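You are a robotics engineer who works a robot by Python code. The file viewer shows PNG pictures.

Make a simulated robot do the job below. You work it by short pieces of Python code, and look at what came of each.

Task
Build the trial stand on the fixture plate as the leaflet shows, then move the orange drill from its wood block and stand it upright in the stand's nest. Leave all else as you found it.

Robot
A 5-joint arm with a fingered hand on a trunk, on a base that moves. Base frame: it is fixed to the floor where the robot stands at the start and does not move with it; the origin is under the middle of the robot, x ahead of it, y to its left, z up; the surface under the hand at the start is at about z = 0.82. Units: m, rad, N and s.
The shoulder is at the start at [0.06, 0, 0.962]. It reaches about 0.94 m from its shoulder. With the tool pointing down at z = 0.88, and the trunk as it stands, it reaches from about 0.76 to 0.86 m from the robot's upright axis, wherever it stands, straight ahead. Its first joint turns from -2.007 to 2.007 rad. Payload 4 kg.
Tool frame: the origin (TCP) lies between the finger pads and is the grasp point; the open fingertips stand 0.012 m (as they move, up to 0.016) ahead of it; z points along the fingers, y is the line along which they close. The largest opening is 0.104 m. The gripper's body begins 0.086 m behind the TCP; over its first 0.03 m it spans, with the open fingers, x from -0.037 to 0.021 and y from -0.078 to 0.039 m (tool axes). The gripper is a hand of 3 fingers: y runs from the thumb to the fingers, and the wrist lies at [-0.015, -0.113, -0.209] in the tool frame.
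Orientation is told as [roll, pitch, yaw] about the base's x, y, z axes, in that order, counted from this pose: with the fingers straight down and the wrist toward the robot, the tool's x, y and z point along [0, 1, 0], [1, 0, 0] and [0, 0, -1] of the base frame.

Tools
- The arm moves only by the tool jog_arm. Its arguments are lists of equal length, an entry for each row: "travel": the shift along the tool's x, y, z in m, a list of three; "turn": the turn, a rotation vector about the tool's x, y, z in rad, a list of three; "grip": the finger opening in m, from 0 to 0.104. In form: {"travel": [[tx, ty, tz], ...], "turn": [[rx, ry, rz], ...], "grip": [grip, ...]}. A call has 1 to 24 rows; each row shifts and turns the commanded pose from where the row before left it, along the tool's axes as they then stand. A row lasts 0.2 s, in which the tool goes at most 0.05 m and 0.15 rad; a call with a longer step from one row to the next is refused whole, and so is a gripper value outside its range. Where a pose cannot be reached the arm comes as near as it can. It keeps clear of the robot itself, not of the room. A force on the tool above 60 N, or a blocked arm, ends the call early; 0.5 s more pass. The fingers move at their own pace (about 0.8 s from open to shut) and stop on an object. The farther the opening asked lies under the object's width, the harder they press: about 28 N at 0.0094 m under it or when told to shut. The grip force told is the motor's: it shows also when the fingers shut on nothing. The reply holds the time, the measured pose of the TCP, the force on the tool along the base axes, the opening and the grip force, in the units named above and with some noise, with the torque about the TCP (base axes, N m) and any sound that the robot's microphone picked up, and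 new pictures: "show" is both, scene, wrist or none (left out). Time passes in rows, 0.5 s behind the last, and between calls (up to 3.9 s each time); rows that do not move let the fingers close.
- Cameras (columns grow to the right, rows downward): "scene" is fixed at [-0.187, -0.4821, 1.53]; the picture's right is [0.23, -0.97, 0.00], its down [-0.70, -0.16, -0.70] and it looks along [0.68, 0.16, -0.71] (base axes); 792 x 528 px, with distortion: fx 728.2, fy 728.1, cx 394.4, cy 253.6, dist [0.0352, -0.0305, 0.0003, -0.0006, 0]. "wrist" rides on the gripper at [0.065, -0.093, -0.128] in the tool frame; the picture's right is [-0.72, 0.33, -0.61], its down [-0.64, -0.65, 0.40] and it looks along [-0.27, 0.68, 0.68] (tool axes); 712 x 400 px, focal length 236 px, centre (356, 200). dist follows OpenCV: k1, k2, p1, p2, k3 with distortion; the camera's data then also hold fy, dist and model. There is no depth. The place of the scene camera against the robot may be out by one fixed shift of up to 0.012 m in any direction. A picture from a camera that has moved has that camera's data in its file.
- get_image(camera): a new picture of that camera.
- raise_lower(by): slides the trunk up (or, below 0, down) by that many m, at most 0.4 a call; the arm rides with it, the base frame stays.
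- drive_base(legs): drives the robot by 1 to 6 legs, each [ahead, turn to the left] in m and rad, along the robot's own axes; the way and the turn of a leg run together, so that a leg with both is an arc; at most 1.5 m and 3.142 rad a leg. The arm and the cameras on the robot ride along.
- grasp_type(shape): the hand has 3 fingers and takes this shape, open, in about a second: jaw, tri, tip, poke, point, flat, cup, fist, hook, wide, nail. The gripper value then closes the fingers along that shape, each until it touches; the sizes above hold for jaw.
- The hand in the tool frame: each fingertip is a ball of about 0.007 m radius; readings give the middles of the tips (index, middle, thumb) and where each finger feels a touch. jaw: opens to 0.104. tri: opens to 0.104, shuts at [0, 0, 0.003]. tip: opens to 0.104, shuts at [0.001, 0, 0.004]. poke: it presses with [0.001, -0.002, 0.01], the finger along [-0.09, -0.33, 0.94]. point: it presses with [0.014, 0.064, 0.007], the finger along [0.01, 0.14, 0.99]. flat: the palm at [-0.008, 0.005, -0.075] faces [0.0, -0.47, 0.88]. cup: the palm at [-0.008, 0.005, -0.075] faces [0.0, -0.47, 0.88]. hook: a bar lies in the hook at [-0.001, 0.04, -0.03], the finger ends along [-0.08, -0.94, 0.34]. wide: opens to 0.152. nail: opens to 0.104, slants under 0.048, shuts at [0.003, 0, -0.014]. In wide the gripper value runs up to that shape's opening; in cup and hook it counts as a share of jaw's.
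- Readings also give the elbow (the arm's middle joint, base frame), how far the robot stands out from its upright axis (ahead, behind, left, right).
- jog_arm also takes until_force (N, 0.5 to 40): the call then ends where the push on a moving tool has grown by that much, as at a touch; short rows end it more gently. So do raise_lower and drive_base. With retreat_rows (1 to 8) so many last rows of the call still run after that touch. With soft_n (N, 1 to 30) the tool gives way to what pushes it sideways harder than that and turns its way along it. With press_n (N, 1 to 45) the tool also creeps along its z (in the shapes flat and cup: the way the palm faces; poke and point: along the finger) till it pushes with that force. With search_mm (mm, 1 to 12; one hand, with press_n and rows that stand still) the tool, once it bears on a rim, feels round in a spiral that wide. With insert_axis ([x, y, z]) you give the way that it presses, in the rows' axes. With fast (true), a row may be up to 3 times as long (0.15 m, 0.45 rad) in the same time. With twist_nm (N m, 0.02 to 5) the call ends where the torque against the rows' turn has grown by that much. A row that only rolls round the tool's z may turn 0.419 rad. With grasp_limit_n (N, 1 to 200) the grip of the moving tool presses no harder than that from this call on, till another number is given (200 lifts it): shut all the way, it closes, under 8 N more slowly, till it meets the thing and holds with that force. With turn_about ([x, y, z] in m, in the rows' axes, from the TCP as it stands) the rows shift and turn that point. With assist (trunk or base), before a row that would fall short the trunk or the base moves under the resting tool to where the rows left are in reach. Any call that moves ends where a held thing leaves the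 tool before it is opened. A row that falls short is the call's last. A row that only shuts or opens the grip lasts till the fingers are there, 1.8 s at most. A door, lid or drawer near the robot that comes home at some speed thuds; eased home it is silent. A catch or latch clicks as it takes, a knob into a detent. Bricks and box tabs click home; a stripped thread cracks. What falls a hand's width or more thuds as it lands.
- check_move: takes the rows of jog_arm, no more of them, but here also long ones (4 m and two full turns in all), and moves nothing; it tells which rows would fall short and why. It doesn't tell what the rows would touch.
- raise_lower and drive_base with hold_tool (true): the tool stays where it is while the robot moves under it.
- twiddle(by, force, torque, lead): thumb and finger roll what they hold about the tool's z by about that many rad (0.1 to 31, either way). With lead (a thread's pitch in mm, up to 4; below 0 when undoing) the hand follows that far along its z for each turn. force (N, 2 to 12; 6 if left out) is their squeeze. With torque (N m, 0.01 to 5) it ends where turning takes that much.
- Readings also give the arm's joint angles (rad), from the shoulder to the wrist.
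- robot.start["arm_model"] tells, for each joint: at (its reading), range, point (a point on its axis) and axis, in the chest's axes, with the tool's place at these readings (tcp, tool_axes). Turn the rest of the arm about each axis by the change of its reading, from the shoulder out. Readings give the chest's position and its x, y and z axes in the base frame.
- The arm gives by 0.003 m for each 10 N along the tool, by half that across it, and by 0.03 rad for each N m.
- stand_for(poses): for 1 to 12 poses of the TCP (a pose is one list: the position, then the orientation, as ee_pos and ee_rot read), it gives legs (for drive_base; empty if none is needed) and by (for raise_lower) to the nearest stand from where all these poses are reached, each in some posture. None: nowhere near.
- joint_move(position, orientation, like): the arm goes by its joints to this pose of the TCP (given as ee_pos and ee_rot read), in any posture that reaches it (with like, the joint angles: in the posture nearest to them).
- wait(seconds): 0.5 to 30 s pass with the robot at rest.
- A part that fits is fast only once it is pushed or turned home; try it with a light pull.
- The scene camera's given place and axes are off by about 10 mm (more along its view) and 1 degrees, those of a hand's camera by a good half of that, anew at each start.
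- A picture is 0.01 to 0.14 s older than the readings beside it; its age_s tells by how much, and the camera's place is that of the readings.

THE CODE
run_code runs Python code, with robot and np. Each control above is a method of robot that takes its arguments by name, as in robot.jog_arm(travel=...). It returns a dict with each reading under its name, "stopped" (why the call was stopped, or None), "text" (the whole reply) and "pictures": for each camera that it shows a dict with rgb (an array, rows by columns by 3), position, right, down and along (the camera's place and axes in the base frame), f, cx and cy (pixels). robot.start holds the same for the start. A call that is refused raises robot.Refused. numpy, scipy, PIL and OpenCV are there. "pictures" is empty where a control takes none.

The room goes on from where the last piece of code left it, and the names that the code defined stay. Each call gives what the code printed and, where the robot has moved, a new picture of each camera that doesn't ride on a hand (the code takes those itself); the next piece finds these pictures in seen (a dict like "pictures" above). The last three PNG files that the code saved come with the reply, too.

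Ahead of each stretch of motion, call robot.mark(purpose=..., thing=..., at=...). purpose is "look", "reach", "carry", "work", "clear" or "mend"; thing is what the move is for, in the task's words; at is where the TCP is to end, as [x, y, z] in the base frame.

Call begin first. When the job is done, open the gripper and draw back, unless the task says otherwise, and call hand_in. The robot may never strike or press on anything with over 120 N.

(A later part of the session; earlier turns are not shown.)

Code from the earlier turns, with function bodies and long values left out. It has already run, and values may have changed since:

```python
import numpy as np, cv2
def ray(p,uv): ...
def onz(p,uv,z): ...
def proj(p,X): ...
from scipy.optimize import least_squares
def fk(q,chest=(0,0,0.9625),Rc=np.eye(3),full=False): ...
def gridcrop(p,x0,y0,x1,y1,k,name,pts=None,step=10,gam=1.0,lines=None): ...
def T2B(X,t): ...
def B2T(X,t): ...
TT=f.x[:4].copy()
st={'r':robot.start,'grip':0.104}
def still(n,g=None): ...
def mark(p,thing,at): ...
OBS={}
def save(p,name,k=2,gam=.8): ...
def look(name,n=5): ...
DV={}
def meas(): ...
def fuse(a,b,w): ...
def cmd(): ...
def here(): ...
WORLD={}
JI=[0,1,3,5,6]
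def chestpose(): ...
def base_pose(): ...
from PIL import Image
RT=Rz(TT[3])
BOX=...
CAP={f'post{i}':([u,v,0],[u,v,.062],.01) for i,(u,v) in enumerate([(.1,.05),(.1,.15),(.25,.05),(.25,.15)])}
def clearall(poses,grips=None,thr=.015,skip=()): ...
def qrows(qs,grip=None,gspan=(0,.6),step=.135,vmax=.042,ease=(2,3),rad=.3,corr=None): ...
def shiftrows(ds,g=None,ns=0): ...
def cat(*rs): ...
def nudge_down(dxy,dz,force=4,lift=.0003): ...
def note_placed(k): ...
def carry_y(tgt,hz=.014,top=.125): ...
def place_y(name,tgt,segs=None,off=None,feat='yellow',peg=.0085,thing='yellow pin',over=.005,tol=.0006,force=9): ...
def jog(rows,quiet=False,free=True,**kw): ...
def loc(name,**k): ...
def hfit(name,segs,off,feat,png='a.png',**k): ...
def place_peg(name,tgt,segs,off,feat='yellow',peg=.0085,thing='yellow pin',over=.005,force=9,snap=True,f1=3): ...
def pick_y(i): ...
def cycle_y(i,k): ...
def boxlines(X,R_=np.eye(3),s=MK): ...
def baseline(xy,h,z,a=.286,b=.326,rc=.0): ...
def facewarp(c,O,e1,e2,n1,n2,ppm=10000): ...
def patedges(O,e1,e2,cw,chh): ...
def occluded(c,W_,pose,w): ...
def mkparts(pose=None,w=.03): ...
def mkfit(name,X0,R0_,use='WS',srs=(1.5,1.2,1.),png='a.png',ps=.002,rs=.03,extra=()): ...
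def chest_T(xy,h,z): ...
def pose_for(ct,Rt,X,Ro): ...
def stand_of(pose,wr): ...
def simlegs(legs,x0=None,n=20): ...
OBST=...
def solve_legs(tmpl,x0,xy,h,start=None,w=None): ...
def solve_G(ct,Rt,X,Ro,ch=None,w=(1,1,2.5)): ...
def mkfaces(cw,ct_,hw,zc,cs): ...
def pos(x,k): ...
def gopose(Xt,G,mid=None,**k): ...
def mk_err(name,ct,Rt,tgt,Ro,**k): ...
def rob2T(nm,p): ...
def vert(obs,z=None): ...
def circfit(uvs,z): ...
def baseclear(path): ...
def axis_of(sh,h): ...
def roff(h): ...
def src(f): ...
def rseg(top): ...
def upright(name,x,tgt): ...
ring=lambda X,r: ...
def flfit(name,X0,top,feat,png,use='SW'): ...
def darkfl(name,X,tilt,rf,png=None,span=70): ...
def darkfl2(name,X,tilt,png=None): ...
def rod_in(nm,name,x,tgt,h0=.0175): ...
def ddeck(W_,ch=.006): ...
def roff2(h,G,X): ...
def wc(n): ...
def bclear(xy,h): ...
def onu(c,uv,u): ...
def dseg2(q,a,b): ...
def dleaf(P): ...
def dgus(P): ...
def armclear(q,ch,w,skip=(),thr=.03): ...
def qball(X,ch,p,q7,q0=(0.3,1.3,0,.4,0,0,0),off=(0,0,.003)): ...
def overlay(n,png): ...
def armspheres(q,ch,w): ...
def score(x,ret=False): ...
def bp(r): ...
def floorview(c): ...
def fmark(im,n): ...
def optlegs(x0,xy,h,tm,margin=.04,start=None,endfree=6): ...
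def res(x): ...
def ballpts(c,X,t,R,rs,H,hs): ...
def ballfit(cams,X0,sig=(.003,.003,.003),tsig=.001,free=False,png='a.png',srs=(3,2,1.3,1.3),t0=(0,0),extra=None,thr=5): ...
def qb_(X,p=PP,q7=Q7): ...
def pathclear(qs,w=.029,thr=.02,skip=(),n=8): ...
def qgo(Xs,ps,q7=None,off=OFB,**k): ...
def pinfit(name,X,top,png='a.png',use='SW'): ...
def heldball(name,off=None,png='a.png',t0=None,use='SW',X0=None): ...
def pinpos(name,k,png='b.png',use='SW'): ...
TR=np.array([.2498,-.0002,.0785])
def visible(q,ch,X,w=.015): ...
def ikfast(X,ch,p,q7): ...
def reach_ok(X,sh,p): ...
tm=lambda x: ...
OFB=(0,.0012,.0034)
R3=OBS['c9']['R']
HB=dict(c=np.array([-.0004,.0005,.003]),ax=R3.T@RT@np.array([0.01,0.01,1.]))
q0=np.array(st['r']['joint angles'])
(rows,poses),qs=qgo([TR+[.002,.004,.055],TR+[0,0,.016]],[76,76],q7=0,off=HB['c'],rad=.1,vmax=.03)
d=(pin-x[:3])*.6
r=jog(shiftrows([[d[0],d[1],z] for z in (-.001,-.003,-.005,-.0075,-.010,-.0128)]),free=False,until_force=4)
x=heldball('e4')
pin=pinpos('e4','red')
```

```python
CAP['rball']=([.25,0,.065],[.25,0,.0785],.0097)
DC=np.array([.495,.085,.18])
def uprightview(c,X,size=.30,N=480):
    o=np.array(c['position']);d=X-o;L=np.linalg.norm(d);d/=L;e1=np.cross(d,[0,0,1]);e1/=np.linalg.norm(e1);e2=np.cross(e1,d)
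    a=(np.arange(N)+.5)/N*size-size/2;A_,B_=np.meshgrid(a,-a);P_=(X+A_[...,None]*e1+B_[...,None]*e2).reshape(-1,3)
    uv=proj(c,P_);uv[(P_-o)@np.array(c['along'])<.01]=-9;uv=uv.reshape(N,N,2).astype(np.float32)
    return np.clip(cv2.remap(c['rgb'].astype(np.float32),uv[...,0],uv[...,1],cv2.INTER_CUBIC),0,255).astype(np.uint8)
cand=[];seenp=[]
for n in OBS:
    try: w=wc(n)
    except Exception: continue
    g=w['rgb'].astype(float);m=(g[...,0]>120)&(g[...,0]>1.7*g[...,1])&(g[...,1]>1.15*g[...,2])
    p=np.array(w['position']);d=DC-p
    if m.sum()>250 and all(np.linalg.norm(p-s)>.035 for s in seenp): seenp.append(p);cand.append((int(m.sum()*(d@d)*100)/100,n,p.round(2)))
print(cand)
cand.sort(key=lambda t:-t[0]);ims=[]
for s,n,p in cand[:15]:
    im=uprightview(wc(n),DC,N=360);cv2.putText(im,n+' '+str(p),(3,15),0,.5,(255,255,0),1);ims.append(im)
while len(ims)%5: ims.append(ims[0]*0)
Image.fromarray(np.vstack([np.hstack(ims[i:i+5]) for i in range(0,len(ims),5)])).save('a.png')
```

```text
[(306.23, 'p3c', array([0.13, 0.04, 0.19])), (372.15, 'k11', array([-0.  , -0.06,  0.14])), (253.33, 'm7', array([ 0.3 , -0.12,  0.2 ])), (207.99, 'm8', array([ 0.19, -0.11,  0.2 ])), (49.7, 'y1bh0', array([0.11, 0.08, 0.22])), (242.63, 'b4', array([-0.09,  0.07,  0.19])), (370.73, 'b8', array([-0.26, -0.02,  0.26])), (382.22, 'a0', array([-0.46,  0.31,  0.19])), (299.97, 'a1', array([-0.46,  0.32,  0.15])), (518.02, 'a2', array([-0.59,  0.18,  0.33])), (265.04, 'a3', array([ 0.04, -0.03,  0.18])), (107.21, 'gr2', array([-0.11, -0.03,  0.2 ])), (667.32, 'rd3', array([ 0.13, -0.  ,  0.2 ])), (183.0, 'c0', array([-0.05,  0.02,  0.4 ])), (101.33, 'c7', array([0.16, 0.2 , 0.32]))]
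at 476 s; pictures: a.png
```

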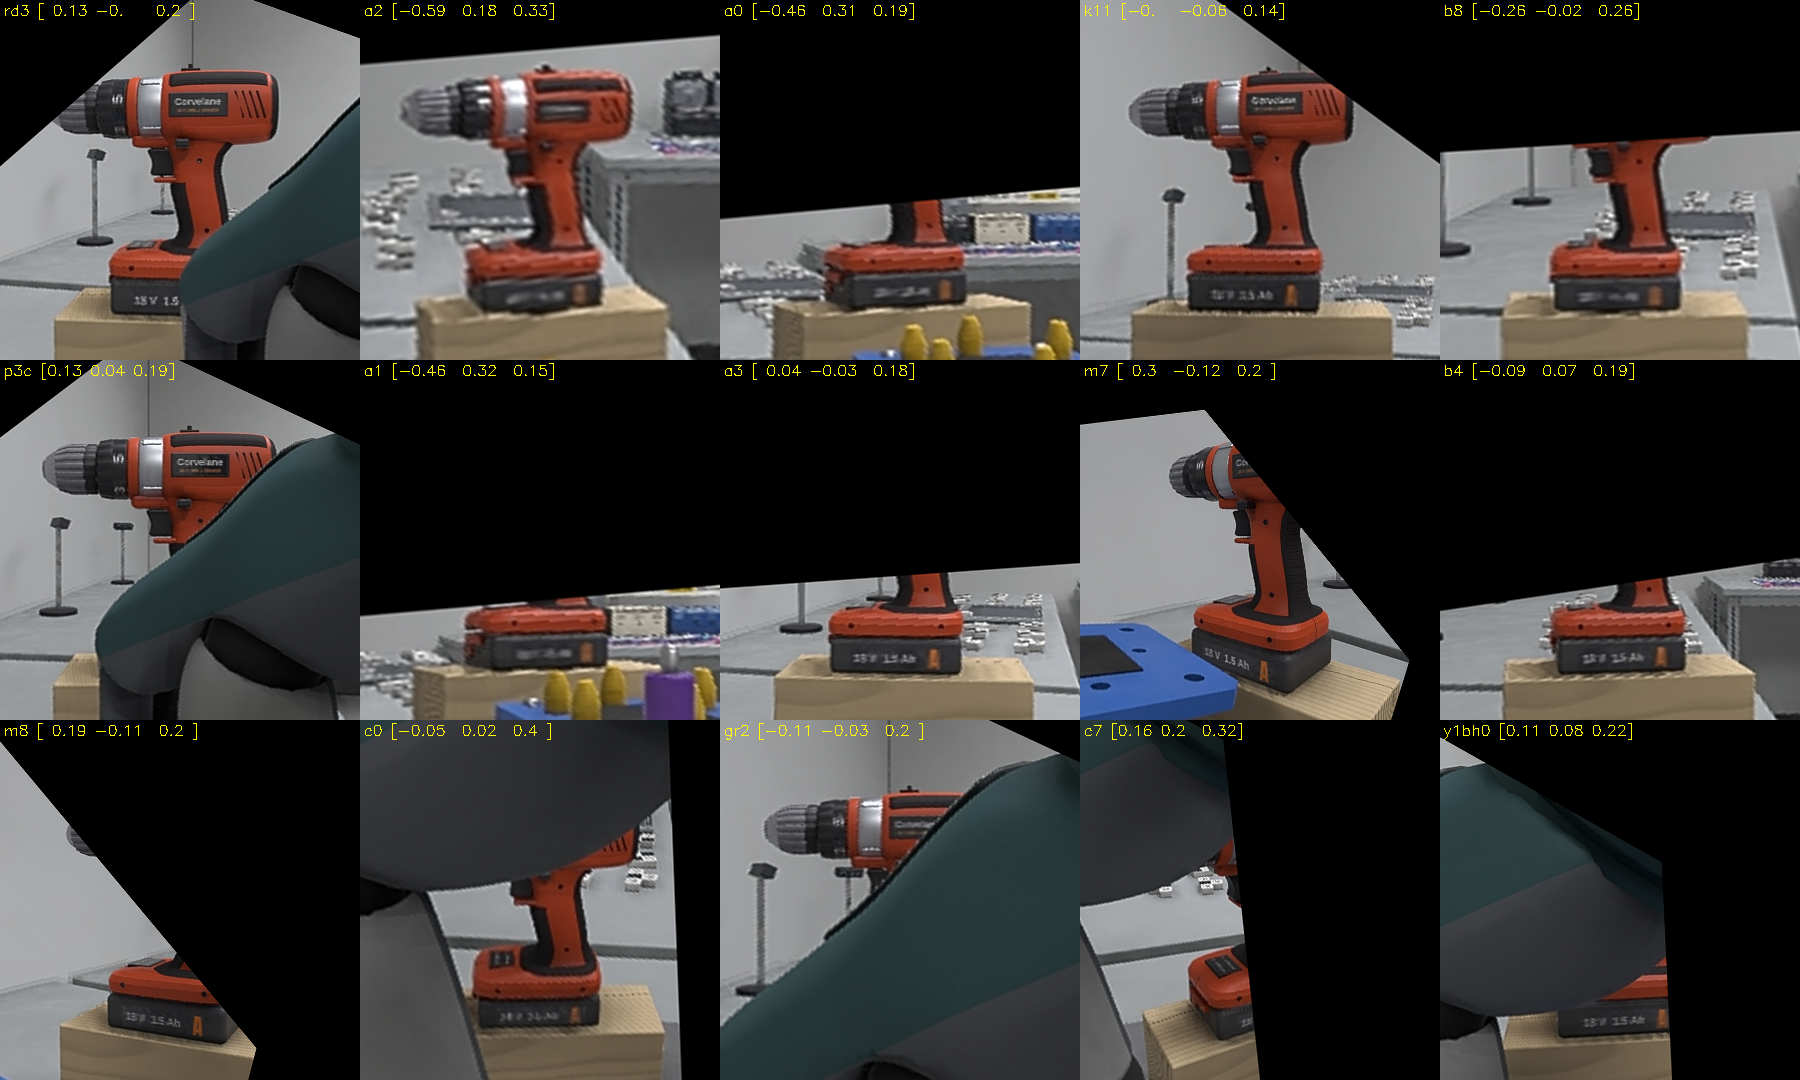

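```python
UV={}
def upv(n,X,size,N,key=None,cam=None,gam=.8):
    c=wc(n) if cam is None else cam;X=np.array(X,float);o=np.array(c['position']);d=X-o;d/=np.linalg.norm(d);e1=np.cross(d,[0,0,1]);e1/=np.linalg.norm(e1);e2=np.cross(e1,d)
    UV[key or n]=(c,X,e1,e2,size,N);im=uprightview(c,X,size,N);im=(255*(im/255.)**gam).astype(np.uint8)
    for k in range(0,N,100):
        cv2.line(im,(k,0),(k,8),(255,255,0),1);cv2.line(im,(0,k),(8,k),(255,255,0),1)
        if k: cv2.putText(im,str(k),(k-12,20),0,.4,(255,255,0),1);cv2.putText(im,str(k),(10,k+4),0,.4,(255,255,0),1)
    cv2.putText(im,key or n,(N-60,N-8),0,.6,(0,255,255),1);return im
def upx(k,p):
    c,X,e1,e2,size,N=UV[k];p=np.array(p,float);return proj(c,X+((p[...,0:1]+.5)/N*size-size/2)*e1-((p[...,1:2]+.5)/N*size-size/2)*e2)
def utri(d):
    cs=[UV[k][0] for k in d];us=[upx(k,p) for k,p in d.items()]
    f=least_squares(lambda x:np.concatenate([proj(c,x)-np.array(u) for c,u in zip(cs,us)]),[.48,.08,.15]);return f.x.round(4),np.abs(f.fun).max().round(2)
BC=[.495,.08,.105]
ims=[upv(n,BC,.16,600) for n in ('m7','m8','a3','c0','c7','b8')]
Image.fromarray(np.vstack([np.hstack(ims[:3]),np.hstack(ims[3:])])).save('a.png')
ims=[upv(n,[.49,.10,.22],.22,800,key=n+'t') for n in ('e4','p3c','m7','k11')]
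Image.fromarray(np.vstack([np.hstack(ims[:2]),np.hstack(ims[2:])])).save('b.png')
```

```text
at 476 s; pictures: a.png, b.png
```

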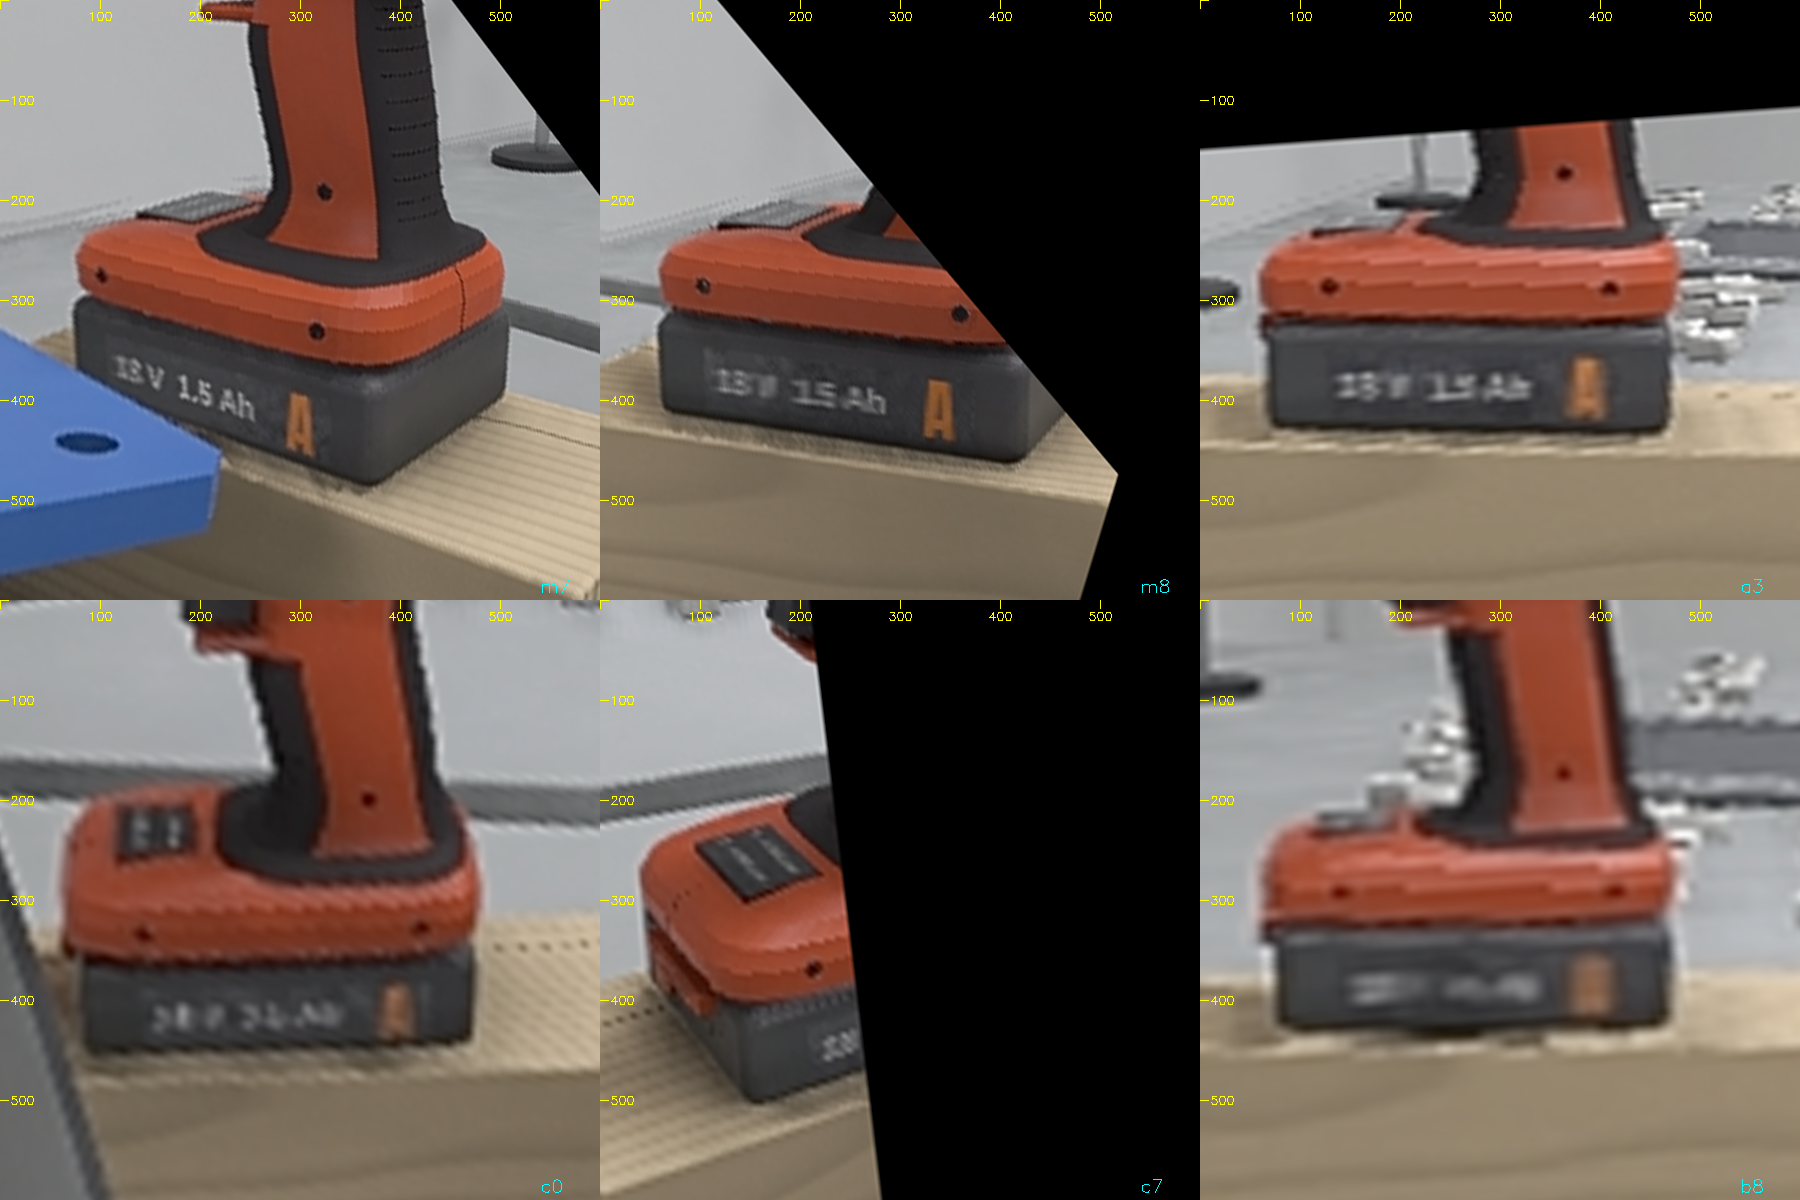

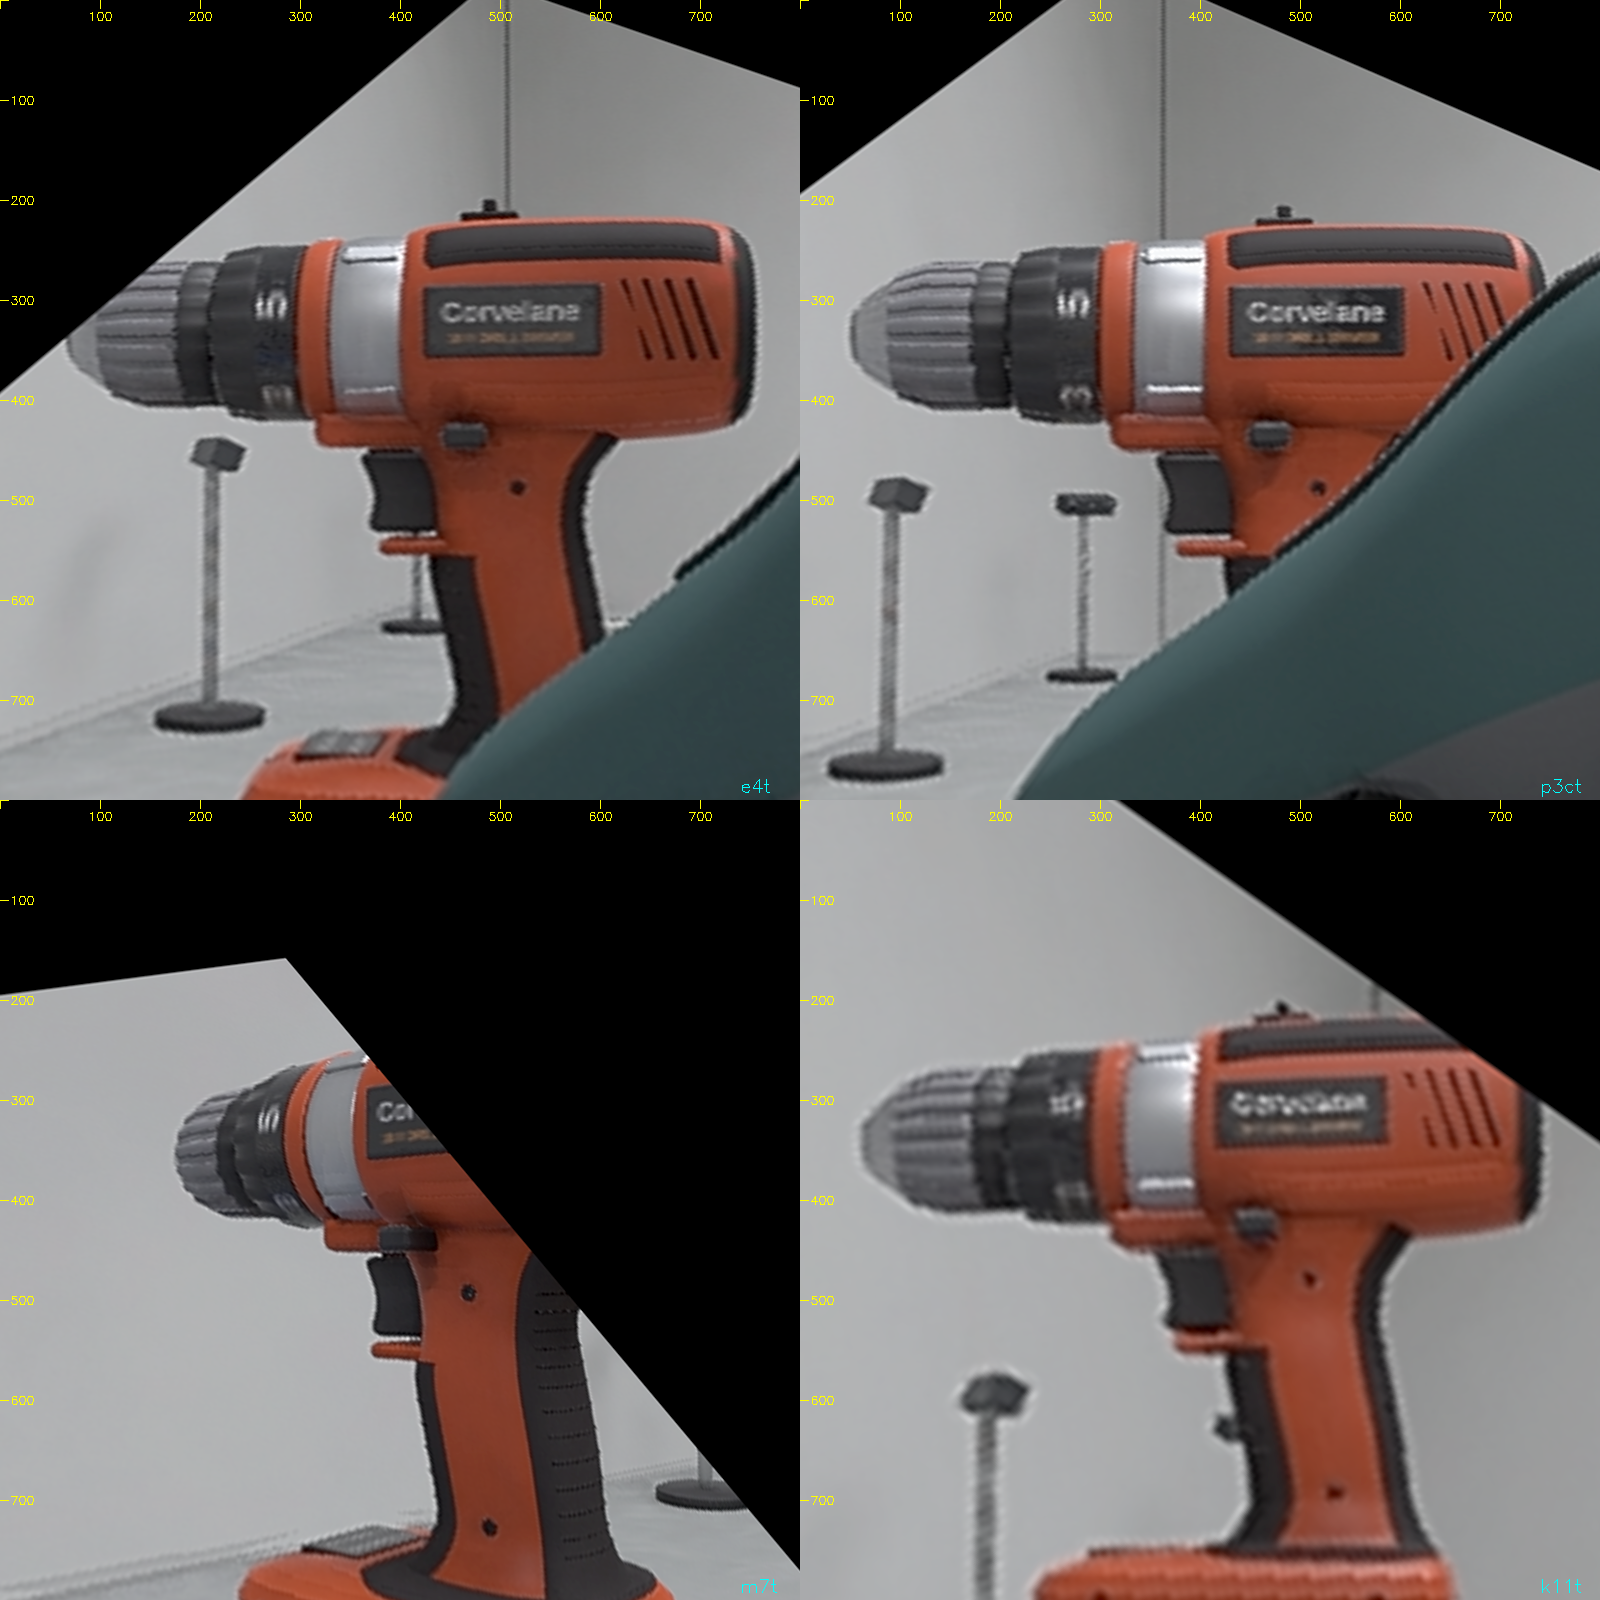

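```python
FT={'fs':dict(m7=(102,274),m8=(103,285),a3=(129,286),c0=(144,334),c7=(213,368),b8=(141,291)),
'rs':dict(m7=(317,330),m8=(360,313),a3=(410,288),c0=(421,328),b8=(416,290)),
'A':dict(m7=(300,424),m8=(339,409),a3=(385,387),c0=(395,410),b8=(389,386)),
'hl':dict(m7=(324,191),a3=(364,172),c0=(368,199),b8=(364,173)),
'hh':dict(e4t=(517,487),p3ct=(518,487),m7t=(468,493),k11t=(510,479)),
'ltl':dict(e4t=(424,285),p3ct=(430,287),m7t=(371,287),k11t=(418,281)),
'lbl':dict(e4t=(425,358),p3ct=(430,356),m7t=(368,359),k11t=(419,349)),
'sw':dict(e4t=(464,435),p3ct=(468,435),m7t=(392,440),k11t=(453,423)),
'guard':dict(e4t=(380,546),p3ct=(376,547),m7t=(371,549),k11t=(374,540))}
F3={}
for k,d in FT.items(): F3[k],e=utri(d);print(k,F3[k],e)
dv=F3['fs']-F3['rs'];print('yaw',np.degrees(np.arctan2(-dv[0],dv[1])))
for k,ps in dict(m7=[(372,485),(503,395),(310,470),(440,441)],m8=[(62,408),(412,461),(200,431),(455,421)],a3=[(75,428),(462,431)],c0=[(85,453),(470,440)],c7=[(160,502),(255,482),(100,449)]).items():
    print(k,onz(UV[k][0],upx(k,ps),.072).round(4).tolist())
```

```text
fs [0.4571 0.1155 0.1129] 0.96
rs [0.4673 0.0459 0.1129] 0.41
A [0.4678 0.0518 0.0876] 0.48
hl [0.4846 0.0609 0.1399] 0.55
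hh [0.4833 0.0666 0.1955] 1.07
ltl [0.4701 0.0883 0.2478] 1.49
lbl [0.4688 0.0878 0.2291] 0.98
sw [0.4682 0.0778 0.2086] 1.75
guard [0.4835 0.1045 0.1797] 0.81
yaw 8.337444438846717
m7 [[0.4787, 0.038, 0.072], [0.5452, 0.048, 0.072], [0.4734, 0.0539, 0.072], [0.5091, 0.0418, 0.072]]
m8 [[0.4661, 0.1396, 0.072], [0.482, 0.0388, 0.072], [0.4715, 0.0964, 0.072], [0.514, 0.0423, 0.072]]
a3 [[0.473, 0.1359, 0.072], [0.4924, 0.0356, 0.072]]
c0 [[0.4644, 0.1335, 0.072], [0.4826, 0.0328, 0.072]]
c7 [[0.4651, 0.1286, 0.072], [0.4647, 0.1034, 0.072], [0.4926, 0.1372, 0.072]]
at 476 s; pictures: none, as the robot has not moved
```

```python
DYAW=np.radians(8.3);DF=np.array([-np.sin(DYAW),np.cos(DYAW),0]);DRt=np.array([np.cos(DYAW),np.sin(DYAW),0])
def onplane(c,uv,P0_,n):
    v=ray(c,np.array(uv,float).reshape(-1,2));o=np.array(c['position']);t=((P0_-o)@n)/(v@n);return o+v*t[:,None]
A0=F3['A'].copy()
def dloc(P_,O): P_=np.array(P_)-O;return np.c_[P_@DF,P_@DRt,P_[:,2]+O[2]].round(4)
O=A0*[1,1,0]
for k,ps in dict(a3=[(70,380),(470,380),(270,430)],b8=[(77,380),(472,380),(270,427)],c0=[(83,410),(475,400),(280,447)],m8=[(60,365),(240,437)],m7=[(76,335),(300,466)]).items():
    print(k,dloc(onplane(UV[k][0],upx(k,ps),A0+DRt*.002,DRt),O).tolist())
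for sr in (-.0195,-.021,-.0225): print('rear face',sr,dloc(onplane(UV['m7'][0],upx('m7',[(462,300),(508,350),(375,420)]),A0+DF*sr,DF),O).tolist())
for k in ('e4t','p3ct','k11t'):
    ps={'e4t':[(490,200),(600,218),(650,438),(755,330),(405,330),(365,238),(365,416)],'p3ct':[(484,207),(600,226),(51,334),(405,330),(365,241),(365,414)],'k11t':[(482,201),(600,215),(650,437),(742,330),(62,345)]}[k]
    print(k,dloc(onplane(UV[k][0],upx(k,ps),A0+DRt*.0345,DRt),O).tolist())
print({k:dloc([v],O)[0].tolist() for k,v in F3.items()})
```

```text
a3 [[0.0803, 0.002, 0.0881], [-0.0211, 0.002, 0.0898], [0.0292, 0.002, 0.076]]
b8 [[0.0818, 0.002, 0.0898], [-0.02, 0.002, 0.0894], [0.0321, 0.002, 0.0772]]
c0 [[0.0808, 0.002, 0.089], [-0.0207, 0.002, 0.0901], [0.0299, 0.002, 0.0768]]
m8 [[0.0811, 0.002, 0.0879], [0.0279, 0.002, 0.0755]]
m7 [[0.0809, 0.002, 0.0904], [0.0015, 0.002, 0.0746]]
rear face -0.0195 [[-0.0195, 0.0409, 0.1113], [-0.0195, 0.0681, 0.0894], [-0.0195, 0.0029, 0.0926]]
rear face -0.021 [[-0.021, 0.0381, 0.1124], [-0.021, 0.065, 0.0908], [-0.021, 0.0006, 0.0939]]
rear face -0.0225 [[-0.0225, 0.0354, 0.1134], [-0.0225, 0.062, 0.0921], [-0.0225, -0.0017, 0.0952]]
e4t [[0.0198, 0.0345, 0.2757], [-0.0105, 0.0345, 0.2699], [-0.0235, 0.0345, 0.2094], [-0.0516, 0.0345, 0.2384], [0.0437, 0.0345, 0.2397], [0.0551, 0.0345, 0.2659], [0.055, 0.0345, 0.2157]]
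p3ct [[0.0207, 0.0345, 0.2751], [-0.0119, 0.0345, 0.2695], [0.1428, 0.0345, 0.2392], [0.043, 0.0345, 0.2401], [0.0543, 0.0345, 0.2654], [0.0542, 0.0345, 0.2165]]
k11t [[0.022, 0.0345, 0.2767], [-0.0109, 0.0345, 0.2713], [-0.0234, 0.0345, 0.2088], [-0.0488, 0.0345, 0.2376], [0.1439, 0.0345, 0.2394]]
{'fs': [0.0646, -0.0014, 0.1129], 'rs': [-0.0058, -0.0013, 0.1129], 'A': [0.0, 0.0, 0.0876], 'hl': [0.0066, 0.0179, 0.1399], 'hh': [0.0124, 0.0175, 0.1955], 'ltl': [0.0358, 0.0075, 0.2478], 'lbl': [0.0355, 0.0062, 0.2291], 'sw': [0.0257, 0.0041, 0.2086], 'guard': [0.0499, 0.0231, 0.1797]}
at 476 s; pictures: none, as the robot has not moved
```

```python
D0=np.array([.4966,.0863,.074])
def dpt(s,l,z,O=None): return (D0 if O is None else O)+s*DF+l*DRt+np.array([0,0,z-.074])
CAP['dbody']=(dpt(-.055,0,.2395),dpt(.09,0,.2395),.029);CAP['dgrip']=(dpt(-.015,0,.2),dpt(-.022,0,.13),.02);CAP['dsel']=(dpt(-.009,0,.27),dpt(-.009,0,.274),.003)
CAP['dsw']=(dpt(-.004,-.026,.2086),dpt(-.004,.026,.2086),.0045)
BOX['block']=([.444,-.03,-.02],[.6,.19,.074])
def qdir(X,ydir,ch,off=(0,0,.0035),q0=(1.5,.8,0,1.3,0,.4,-.4)):
    ydir=np.array(ydir,float);P=T2B(X,TT);yb=RT@ydir
    def full(x): q=np.zeros(7);q[JI]=x;return q
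    def res(x):
        a,r=fk(full(x),*ch);return np.r_[a+r@np.array(off)-P,.2*(r[:,1]-yb)]
    f=least_squares(res,np.array(q0,float)[JI]);return full(f.x),np.linalg.norm(f.fun)
GD=dpt(-.001,0,.2255);NEST=np.array([.1752,.1003,.0712])
xy0,h0=base_pose();cz=B2T(chestpose()[0],TT)[2]
th=np.pi/2-DYAW;R2=np.array([[np.cos(th),-np.sin(th)],[np.sin(th),np.cos(th)]]);PC=np.linalg.solve(np.eye(2)-R2,NEST[:2]-R2@D0[:2]);rv=xy0-PC
hT=np.degrees(np.arctan2(-rv[1],-rv[0]));rad_=np.linalg.norm(rv);print('centre',PC,'radius',rad_,'heading',hT,'now',xy0,h0)
chG=chest_T(xy0,hT,cz);qg,e=qdir(GD,DRt,chG);print(qg.round(3),e);print((RT.T@fk(qg,*chG)[1]).round(3));print(armclear(qg,chG,.085,thr=.03),armclear(qg,chG,.053,thr=.03))
ql,e=qdir(GD+[0,0,.04],DRt,chG);Pl,Rl=fk(ql,*chG);dl_=Rl.T@(T2B(D0+[0,0,.04],TT)-Pl)
for xy,h in simlegs([[-rad_*th,th]],(xy0,hT),n=6):
    c_=chest_T(xy,h,cz);a_,b_=fk(ql,*c_);print(xy.round(3),round(h,1),'battery',B2T(a_+b_@dl_,TT),baseclear([(xy,h)]))
```

```text
centre [ 0.3278 -0.0925] radius 0.450114934672631 heading 26.26109752708779 now [-0.0759 -0.2917] -31.480353944544124
[1.576 0.945 0.    1.504 0.    0.009 0.39 ] 1.7639943207348535e-06
[[-0.14   0.99  -0.035]
 [ 0.961  0.144  0.237]
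 [ 0.24  -0.    -0.971]]
{'i-dbody': 12.8, 't-dbody': 14.3, 'm-dbody': 15.9, 'm-dsw': 16.3, 't-dsw': 16.9, 'p1-dsel': 19.0, 'p2-dbody': 19.2, 'i-dsw': 20.1, 'i-dsel': 20.4, 'p2-dsel': 23.1, 'm-dsel': 25.2, 'p1-dbody': 25.5, 'm-dgrip': 27.6, 't-dgrip': 29.6} {'i-dbody': -1.3, 't-dbody': -0.9, 'm-dbody': 1.1, 'm-dsw': 5.4, 't-dsw': 6.7, 'i-dsw': 11.3, 'm-dgrip': 13.7, 't-dgrip': 16.6, 'i-dsel': 18.5, 'p1-dsel': 19.0, 'p2-dbody': 19.2, 'i-dgrip': 21.2, 'p2-dsel': 23.1, 'm-dsel': 24.5, 'p1-dbody': 25.5}
[-0.017 -0.381] 39.9 battery [0.4499 0.1208 0.114 ] {'leg': 0.307, 'cab': 0.945, 'bin': 0.754, 'leg2': 0.502}
[ 0.06  -0.455] 53.5 battery [0.3964 0.1433 0.114 ] {'leg': 0.413, 'cab': 1.047, 'bin': 0.861, 'leg2': 0.469}
[ 0.153 -0.508] 67.1 battery [0.339  0.1526 0.114 ] {'leg': 0.519, 'cab': 1.154, 'bin': 0.966, 'leg2': 0.433}
[ 0.256 -0.537] 80.7 battery [0.2811 0.1482 0.114 ] {'leg': 0.62, 'cab': 1.259, 'bin': 1.065, 'leg2': 0.396}
[ 0.363 -0.542] 94.3 battery [0.2259 0.1302 0.114 ] {'leg': 0.713, 'cab': 1.358, 'bin': 1.152, 'leg2': 0.351}
[ 0.468 -0.521] 108.0 battery [0.1765 0.0998 0.114 ] {'leg': 0.796, 'cab': 1.447, 'bin': 1.204, 'leg2': 0.275}
at 476 s; pictures: none, as the robot has not moved
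```

```python
mark('clear','ball on the red rod',TR+[0,0,.05])
r=jog(still(1,.028),free=False);st['cmd']=fuse(cmd(),meas(),.4)
ch=chestpose();q0=np.array(st['r']['joint angles']);ztD=(RT.T@fk(qg,*chG)[1])[:,2];HD=GD-ztD*.105
Cb=B2T(cmd()[0]+cmd()[1]@np.array(OFB),TT)
(_,_),qs=qgo([Cb+[0,-.002,.05]],[76],q7=0,off=OFB)
qm,e=qball(np.array([.34,.025,.325]),ch,75,.2,q0=q0,off=OFB);qh,e2=qdir(HD,DRt,ch,q0=(.5,.7,0,1.5,0,.2,.4));print(e,e2,qh,HD)
Pq,Rq=fk(q0,*ch);dP=cmd()[0]-Pq;dR=cmd()[1]@Rq.T
rows,poses=qrows(qs+[qm,qh],grip=.09,gspan=(.15,.7),corr=lambda pr:(pr[0]+dP,dR@pr[1]),rad=.25)
cl=clearall(poses,rows['grip'],.04);print(len(poses),cl)
assert all(v[0]>25 for k,v in cl.items() if '-d' in k and 'deck' not in k)
mark('reach','orange drill',GD)
r=jog(rows)
look('f0',5);DV['f0']=np.zeros(6);save(OBS['f0']['W'],'w.png')
```

```text
t 476.9 stop None T [0.2499 0.0008 0.081 ] tilt [-0.001 -0.036] F [-0.3, -0.7, 0.0] w 0.0283 0.0
    mean force: [0.13, 0.0, 0.87]
    meas-plan [-0.   0.3  0.3] [-0.001 -0.    -0.   ]
4.820209419629775e-15 8.952959385746356e-06 [0.5625 0.6114 0.     1.7862 0.     0.0588 0.397 ] [0.5004 0.0604 0.3274]
12 {'i-deck': (15.8, 0), 'i-post2': (29.0, 0), 'i-red': (27.0, 0), 'i-rball': (12.6, 0), 'm-deck': (24.4, 0), 'm-red': (27.2, 0), 'm-rball': (12.9, 0), 't-deck': (38.0, 0), 't-red': (22.5, 0), 't-rball': (6.7, 0)}
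t 479.8 stop None T [0.5003 0.0591 0.3302] tilt [0.246 0.002] F [-0.6, 0.3, 0.3] w 0.09 0.1
    meas-plan [-0.2 -0.2 -1. ] [0.002 0.001 0.   ]
at 480 s; pictures: scene, w.png
```

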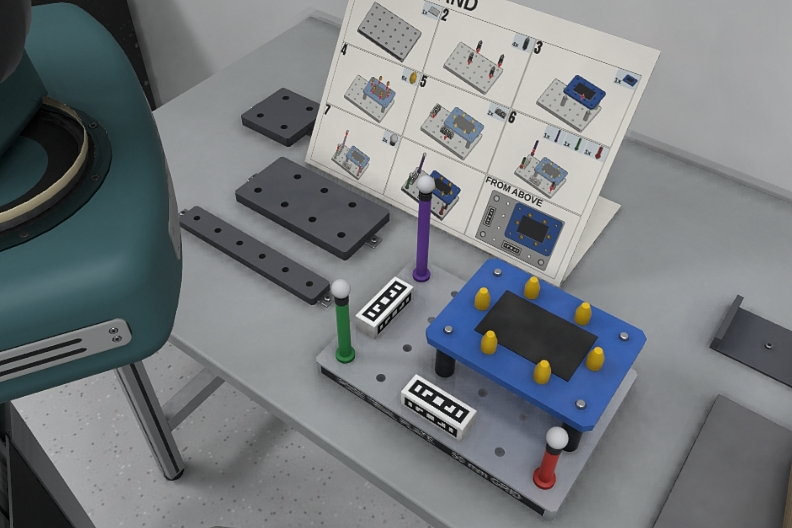

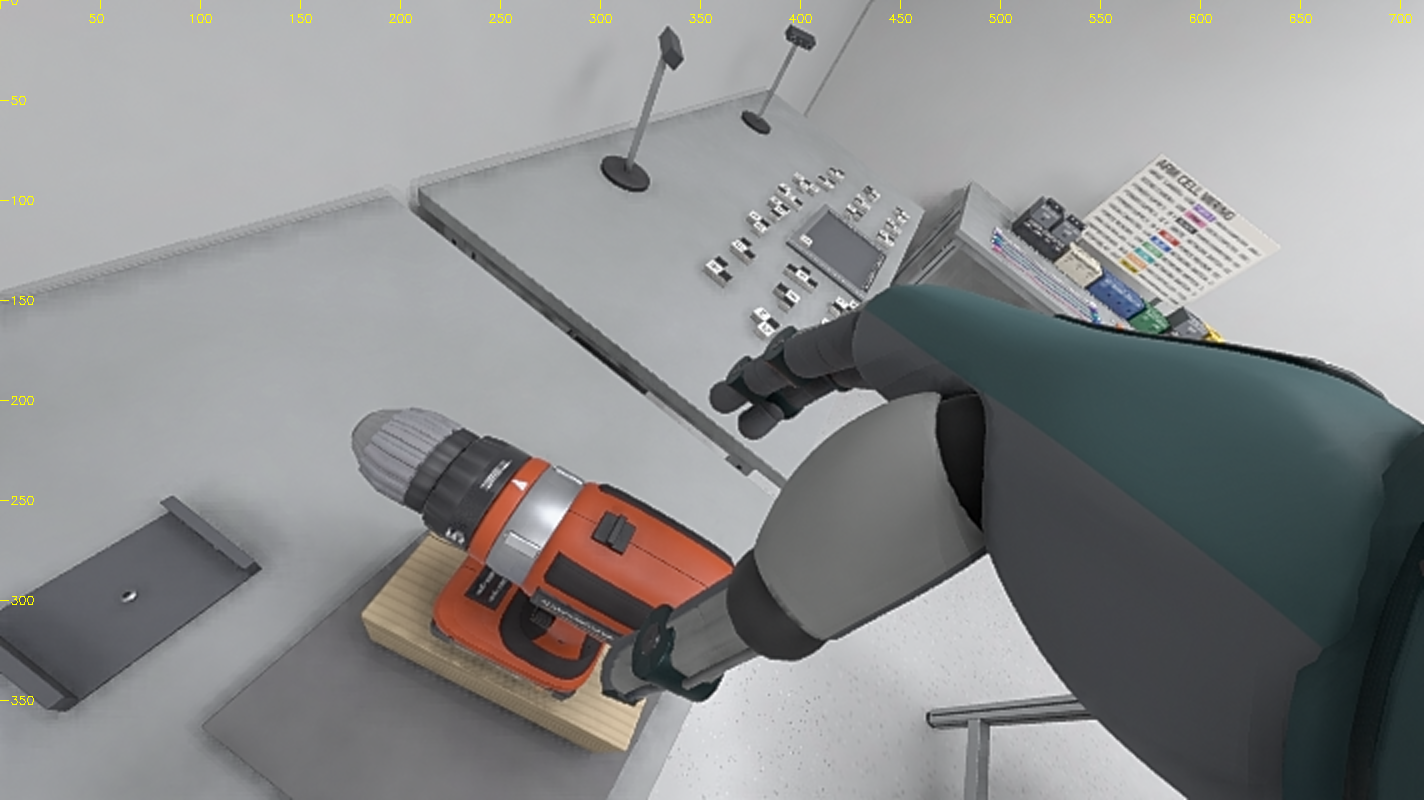

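```python
w=wc('f0');print(w['position'])
print('other table leg foot',onz(w,np.array([[465,358.]]),-.8434))
Image.fromarray(gridcrop(w,200,210,380,360,8,None,step=10,pts=proj(w,np.array([dpt(s,0,.27) for s in (.012,0,-.02,-.04,-.06)]+[dpt(-.009,0,.2757),dpt(.113,0,.2393)]+list(F3.values()))))).save('a.png')
```

```text
[0.4081 0.0785 0.4673]
other table leg foot [[ 1.194  -1.0648 -0.8434]]
at 480 s; pictures: a.png
```

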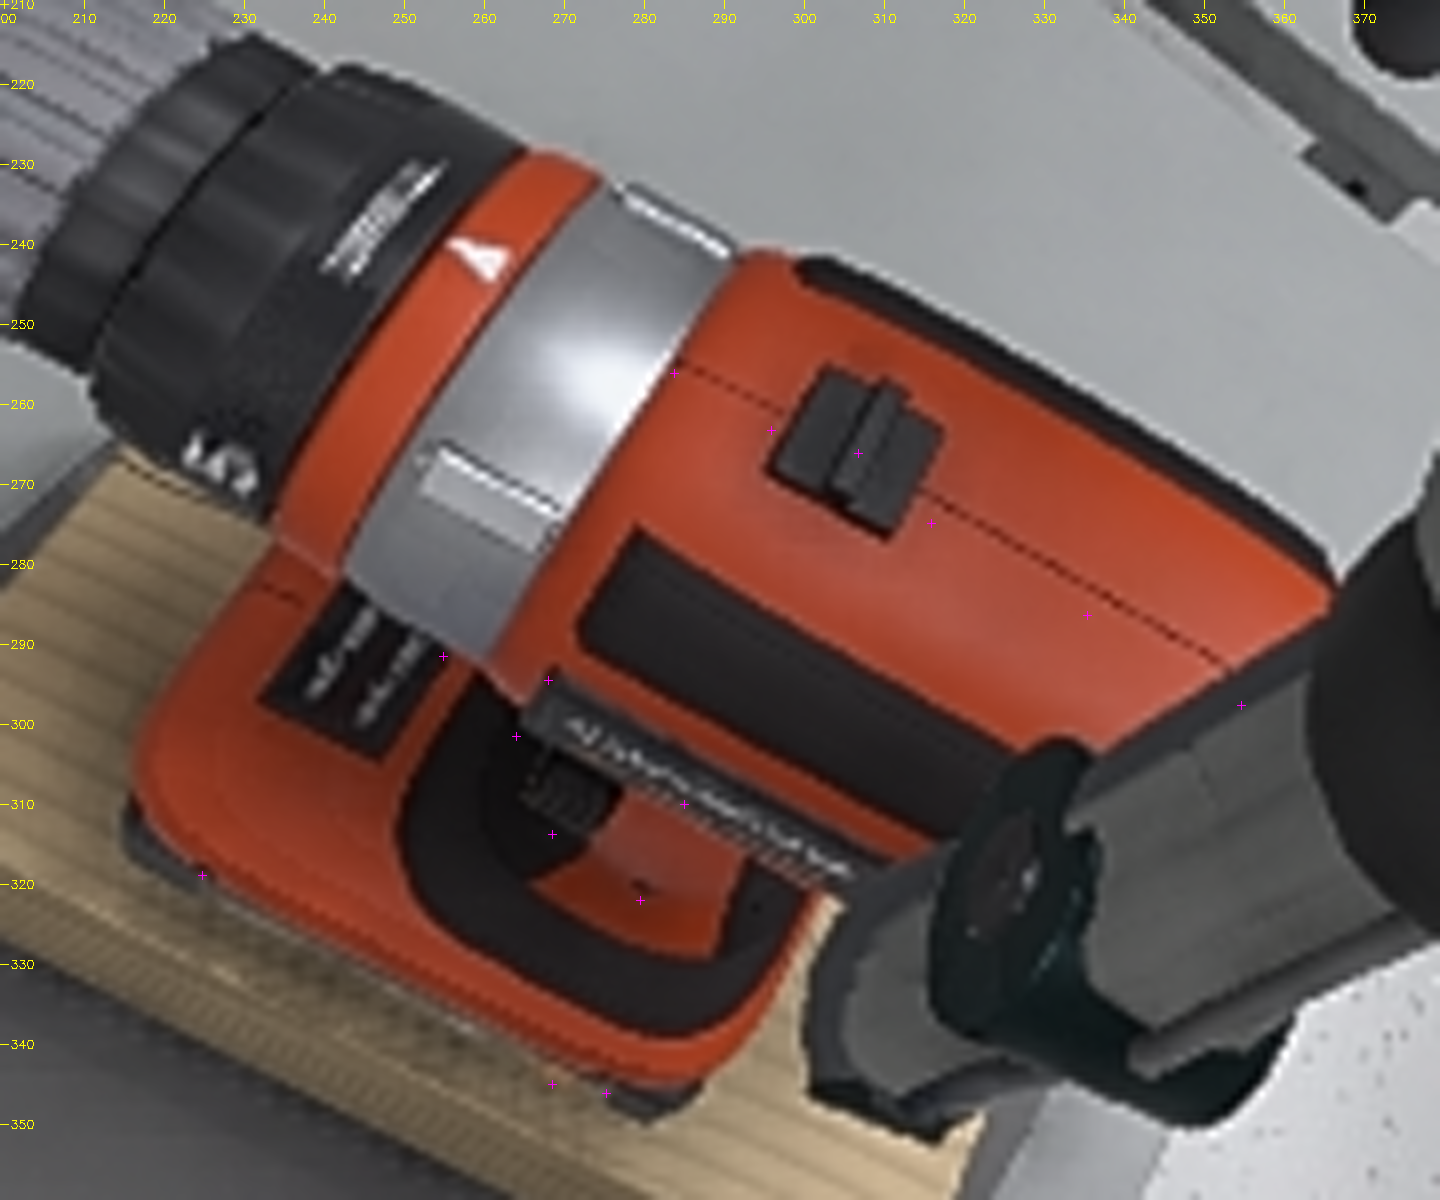

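```python
import inspect
o=look('f0b',5); DV['f0b']=np.zeros(6)
from PIL import Image
Image.fromarray(np.asarray(o['S']['rgb']).astype(np.uint8)).resize((1584,1056),Image.LANCZOS).save('s.png')
Image.fromarray(np.asarray(o['W']['rgb']).astype(np.uint8)).resize((1424,800),Image.LANCZOS).save('w.png')
print({k:v for k,v in BOX.items()}); print(list(CAP)); print(list(OBST)); print(list(WORLD))
```

```text
{'table': ([-0.563, -0.083, -0.06], [1.5, 0.6, -0.022]), 'mat': ([0.3566, -0.05, -0.03], [0.63, 0.2109, -0.0135]), 'deck': ([0.08, 0.03, 0.06], [0.27, 0.17, 0.074]), 'riser': ([0.325, 0.276, -0.03], [0.435, 0.356, -0.0022]), 'plate': ([-0.025, -0.025, -0.03], [0.275, 0.175, 0]), 'block': ([0.444, -0.03, -0.02], [0.6, 0.19, 0.074]), 'batt': ([0.455, 0.02, 0.07], [0.55, 0.14, 0.135]), 'prack': ([-0.305, 0.131, -0.03], [-0.105, 0.227, -0.006]), 'yrack': ([-0.33, 0.051, -0.03], [-0.09, 0.079, -0.0118]), 'mrack': ([-0.43, 0.258, -0.03], [-0.32, 0.372, -0.007]), 'mB': ([-0.014, 0.037, 0], [0.014, 0.113, 0.024]), 'mA': ([0.087, -0.014, 0], [0.163, 0.014, 0.024]), 'lbase': ([-0.284, 0.25, -0.03], [0.141, 0.443, -0.017]), 'wall': ([-2, 0.597, -1], [2, 0.8, 2]), 'trolley': ([-1.9, 0.11, -0.85], [-1.06, 0.6, 0.2])}
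['post0', 'post1', 'post2', 'post3', 'dbody', 'dgrip', 'yp0', 'yp1', 'yp2', 'yp3', 'yp4', 'yp5', 'purple', 'green', 'red', 'pball', 'gball', 'rball', 'dsel', 'dsw']
['leg', 'cab', 'bin', 'leg2']
['yp0', 'yp1', 'yp2', 'yp3', 'yp4', 'yp5', 'purple', 'green', 'red']
at 480 s; pictures: s.png, w.png
```

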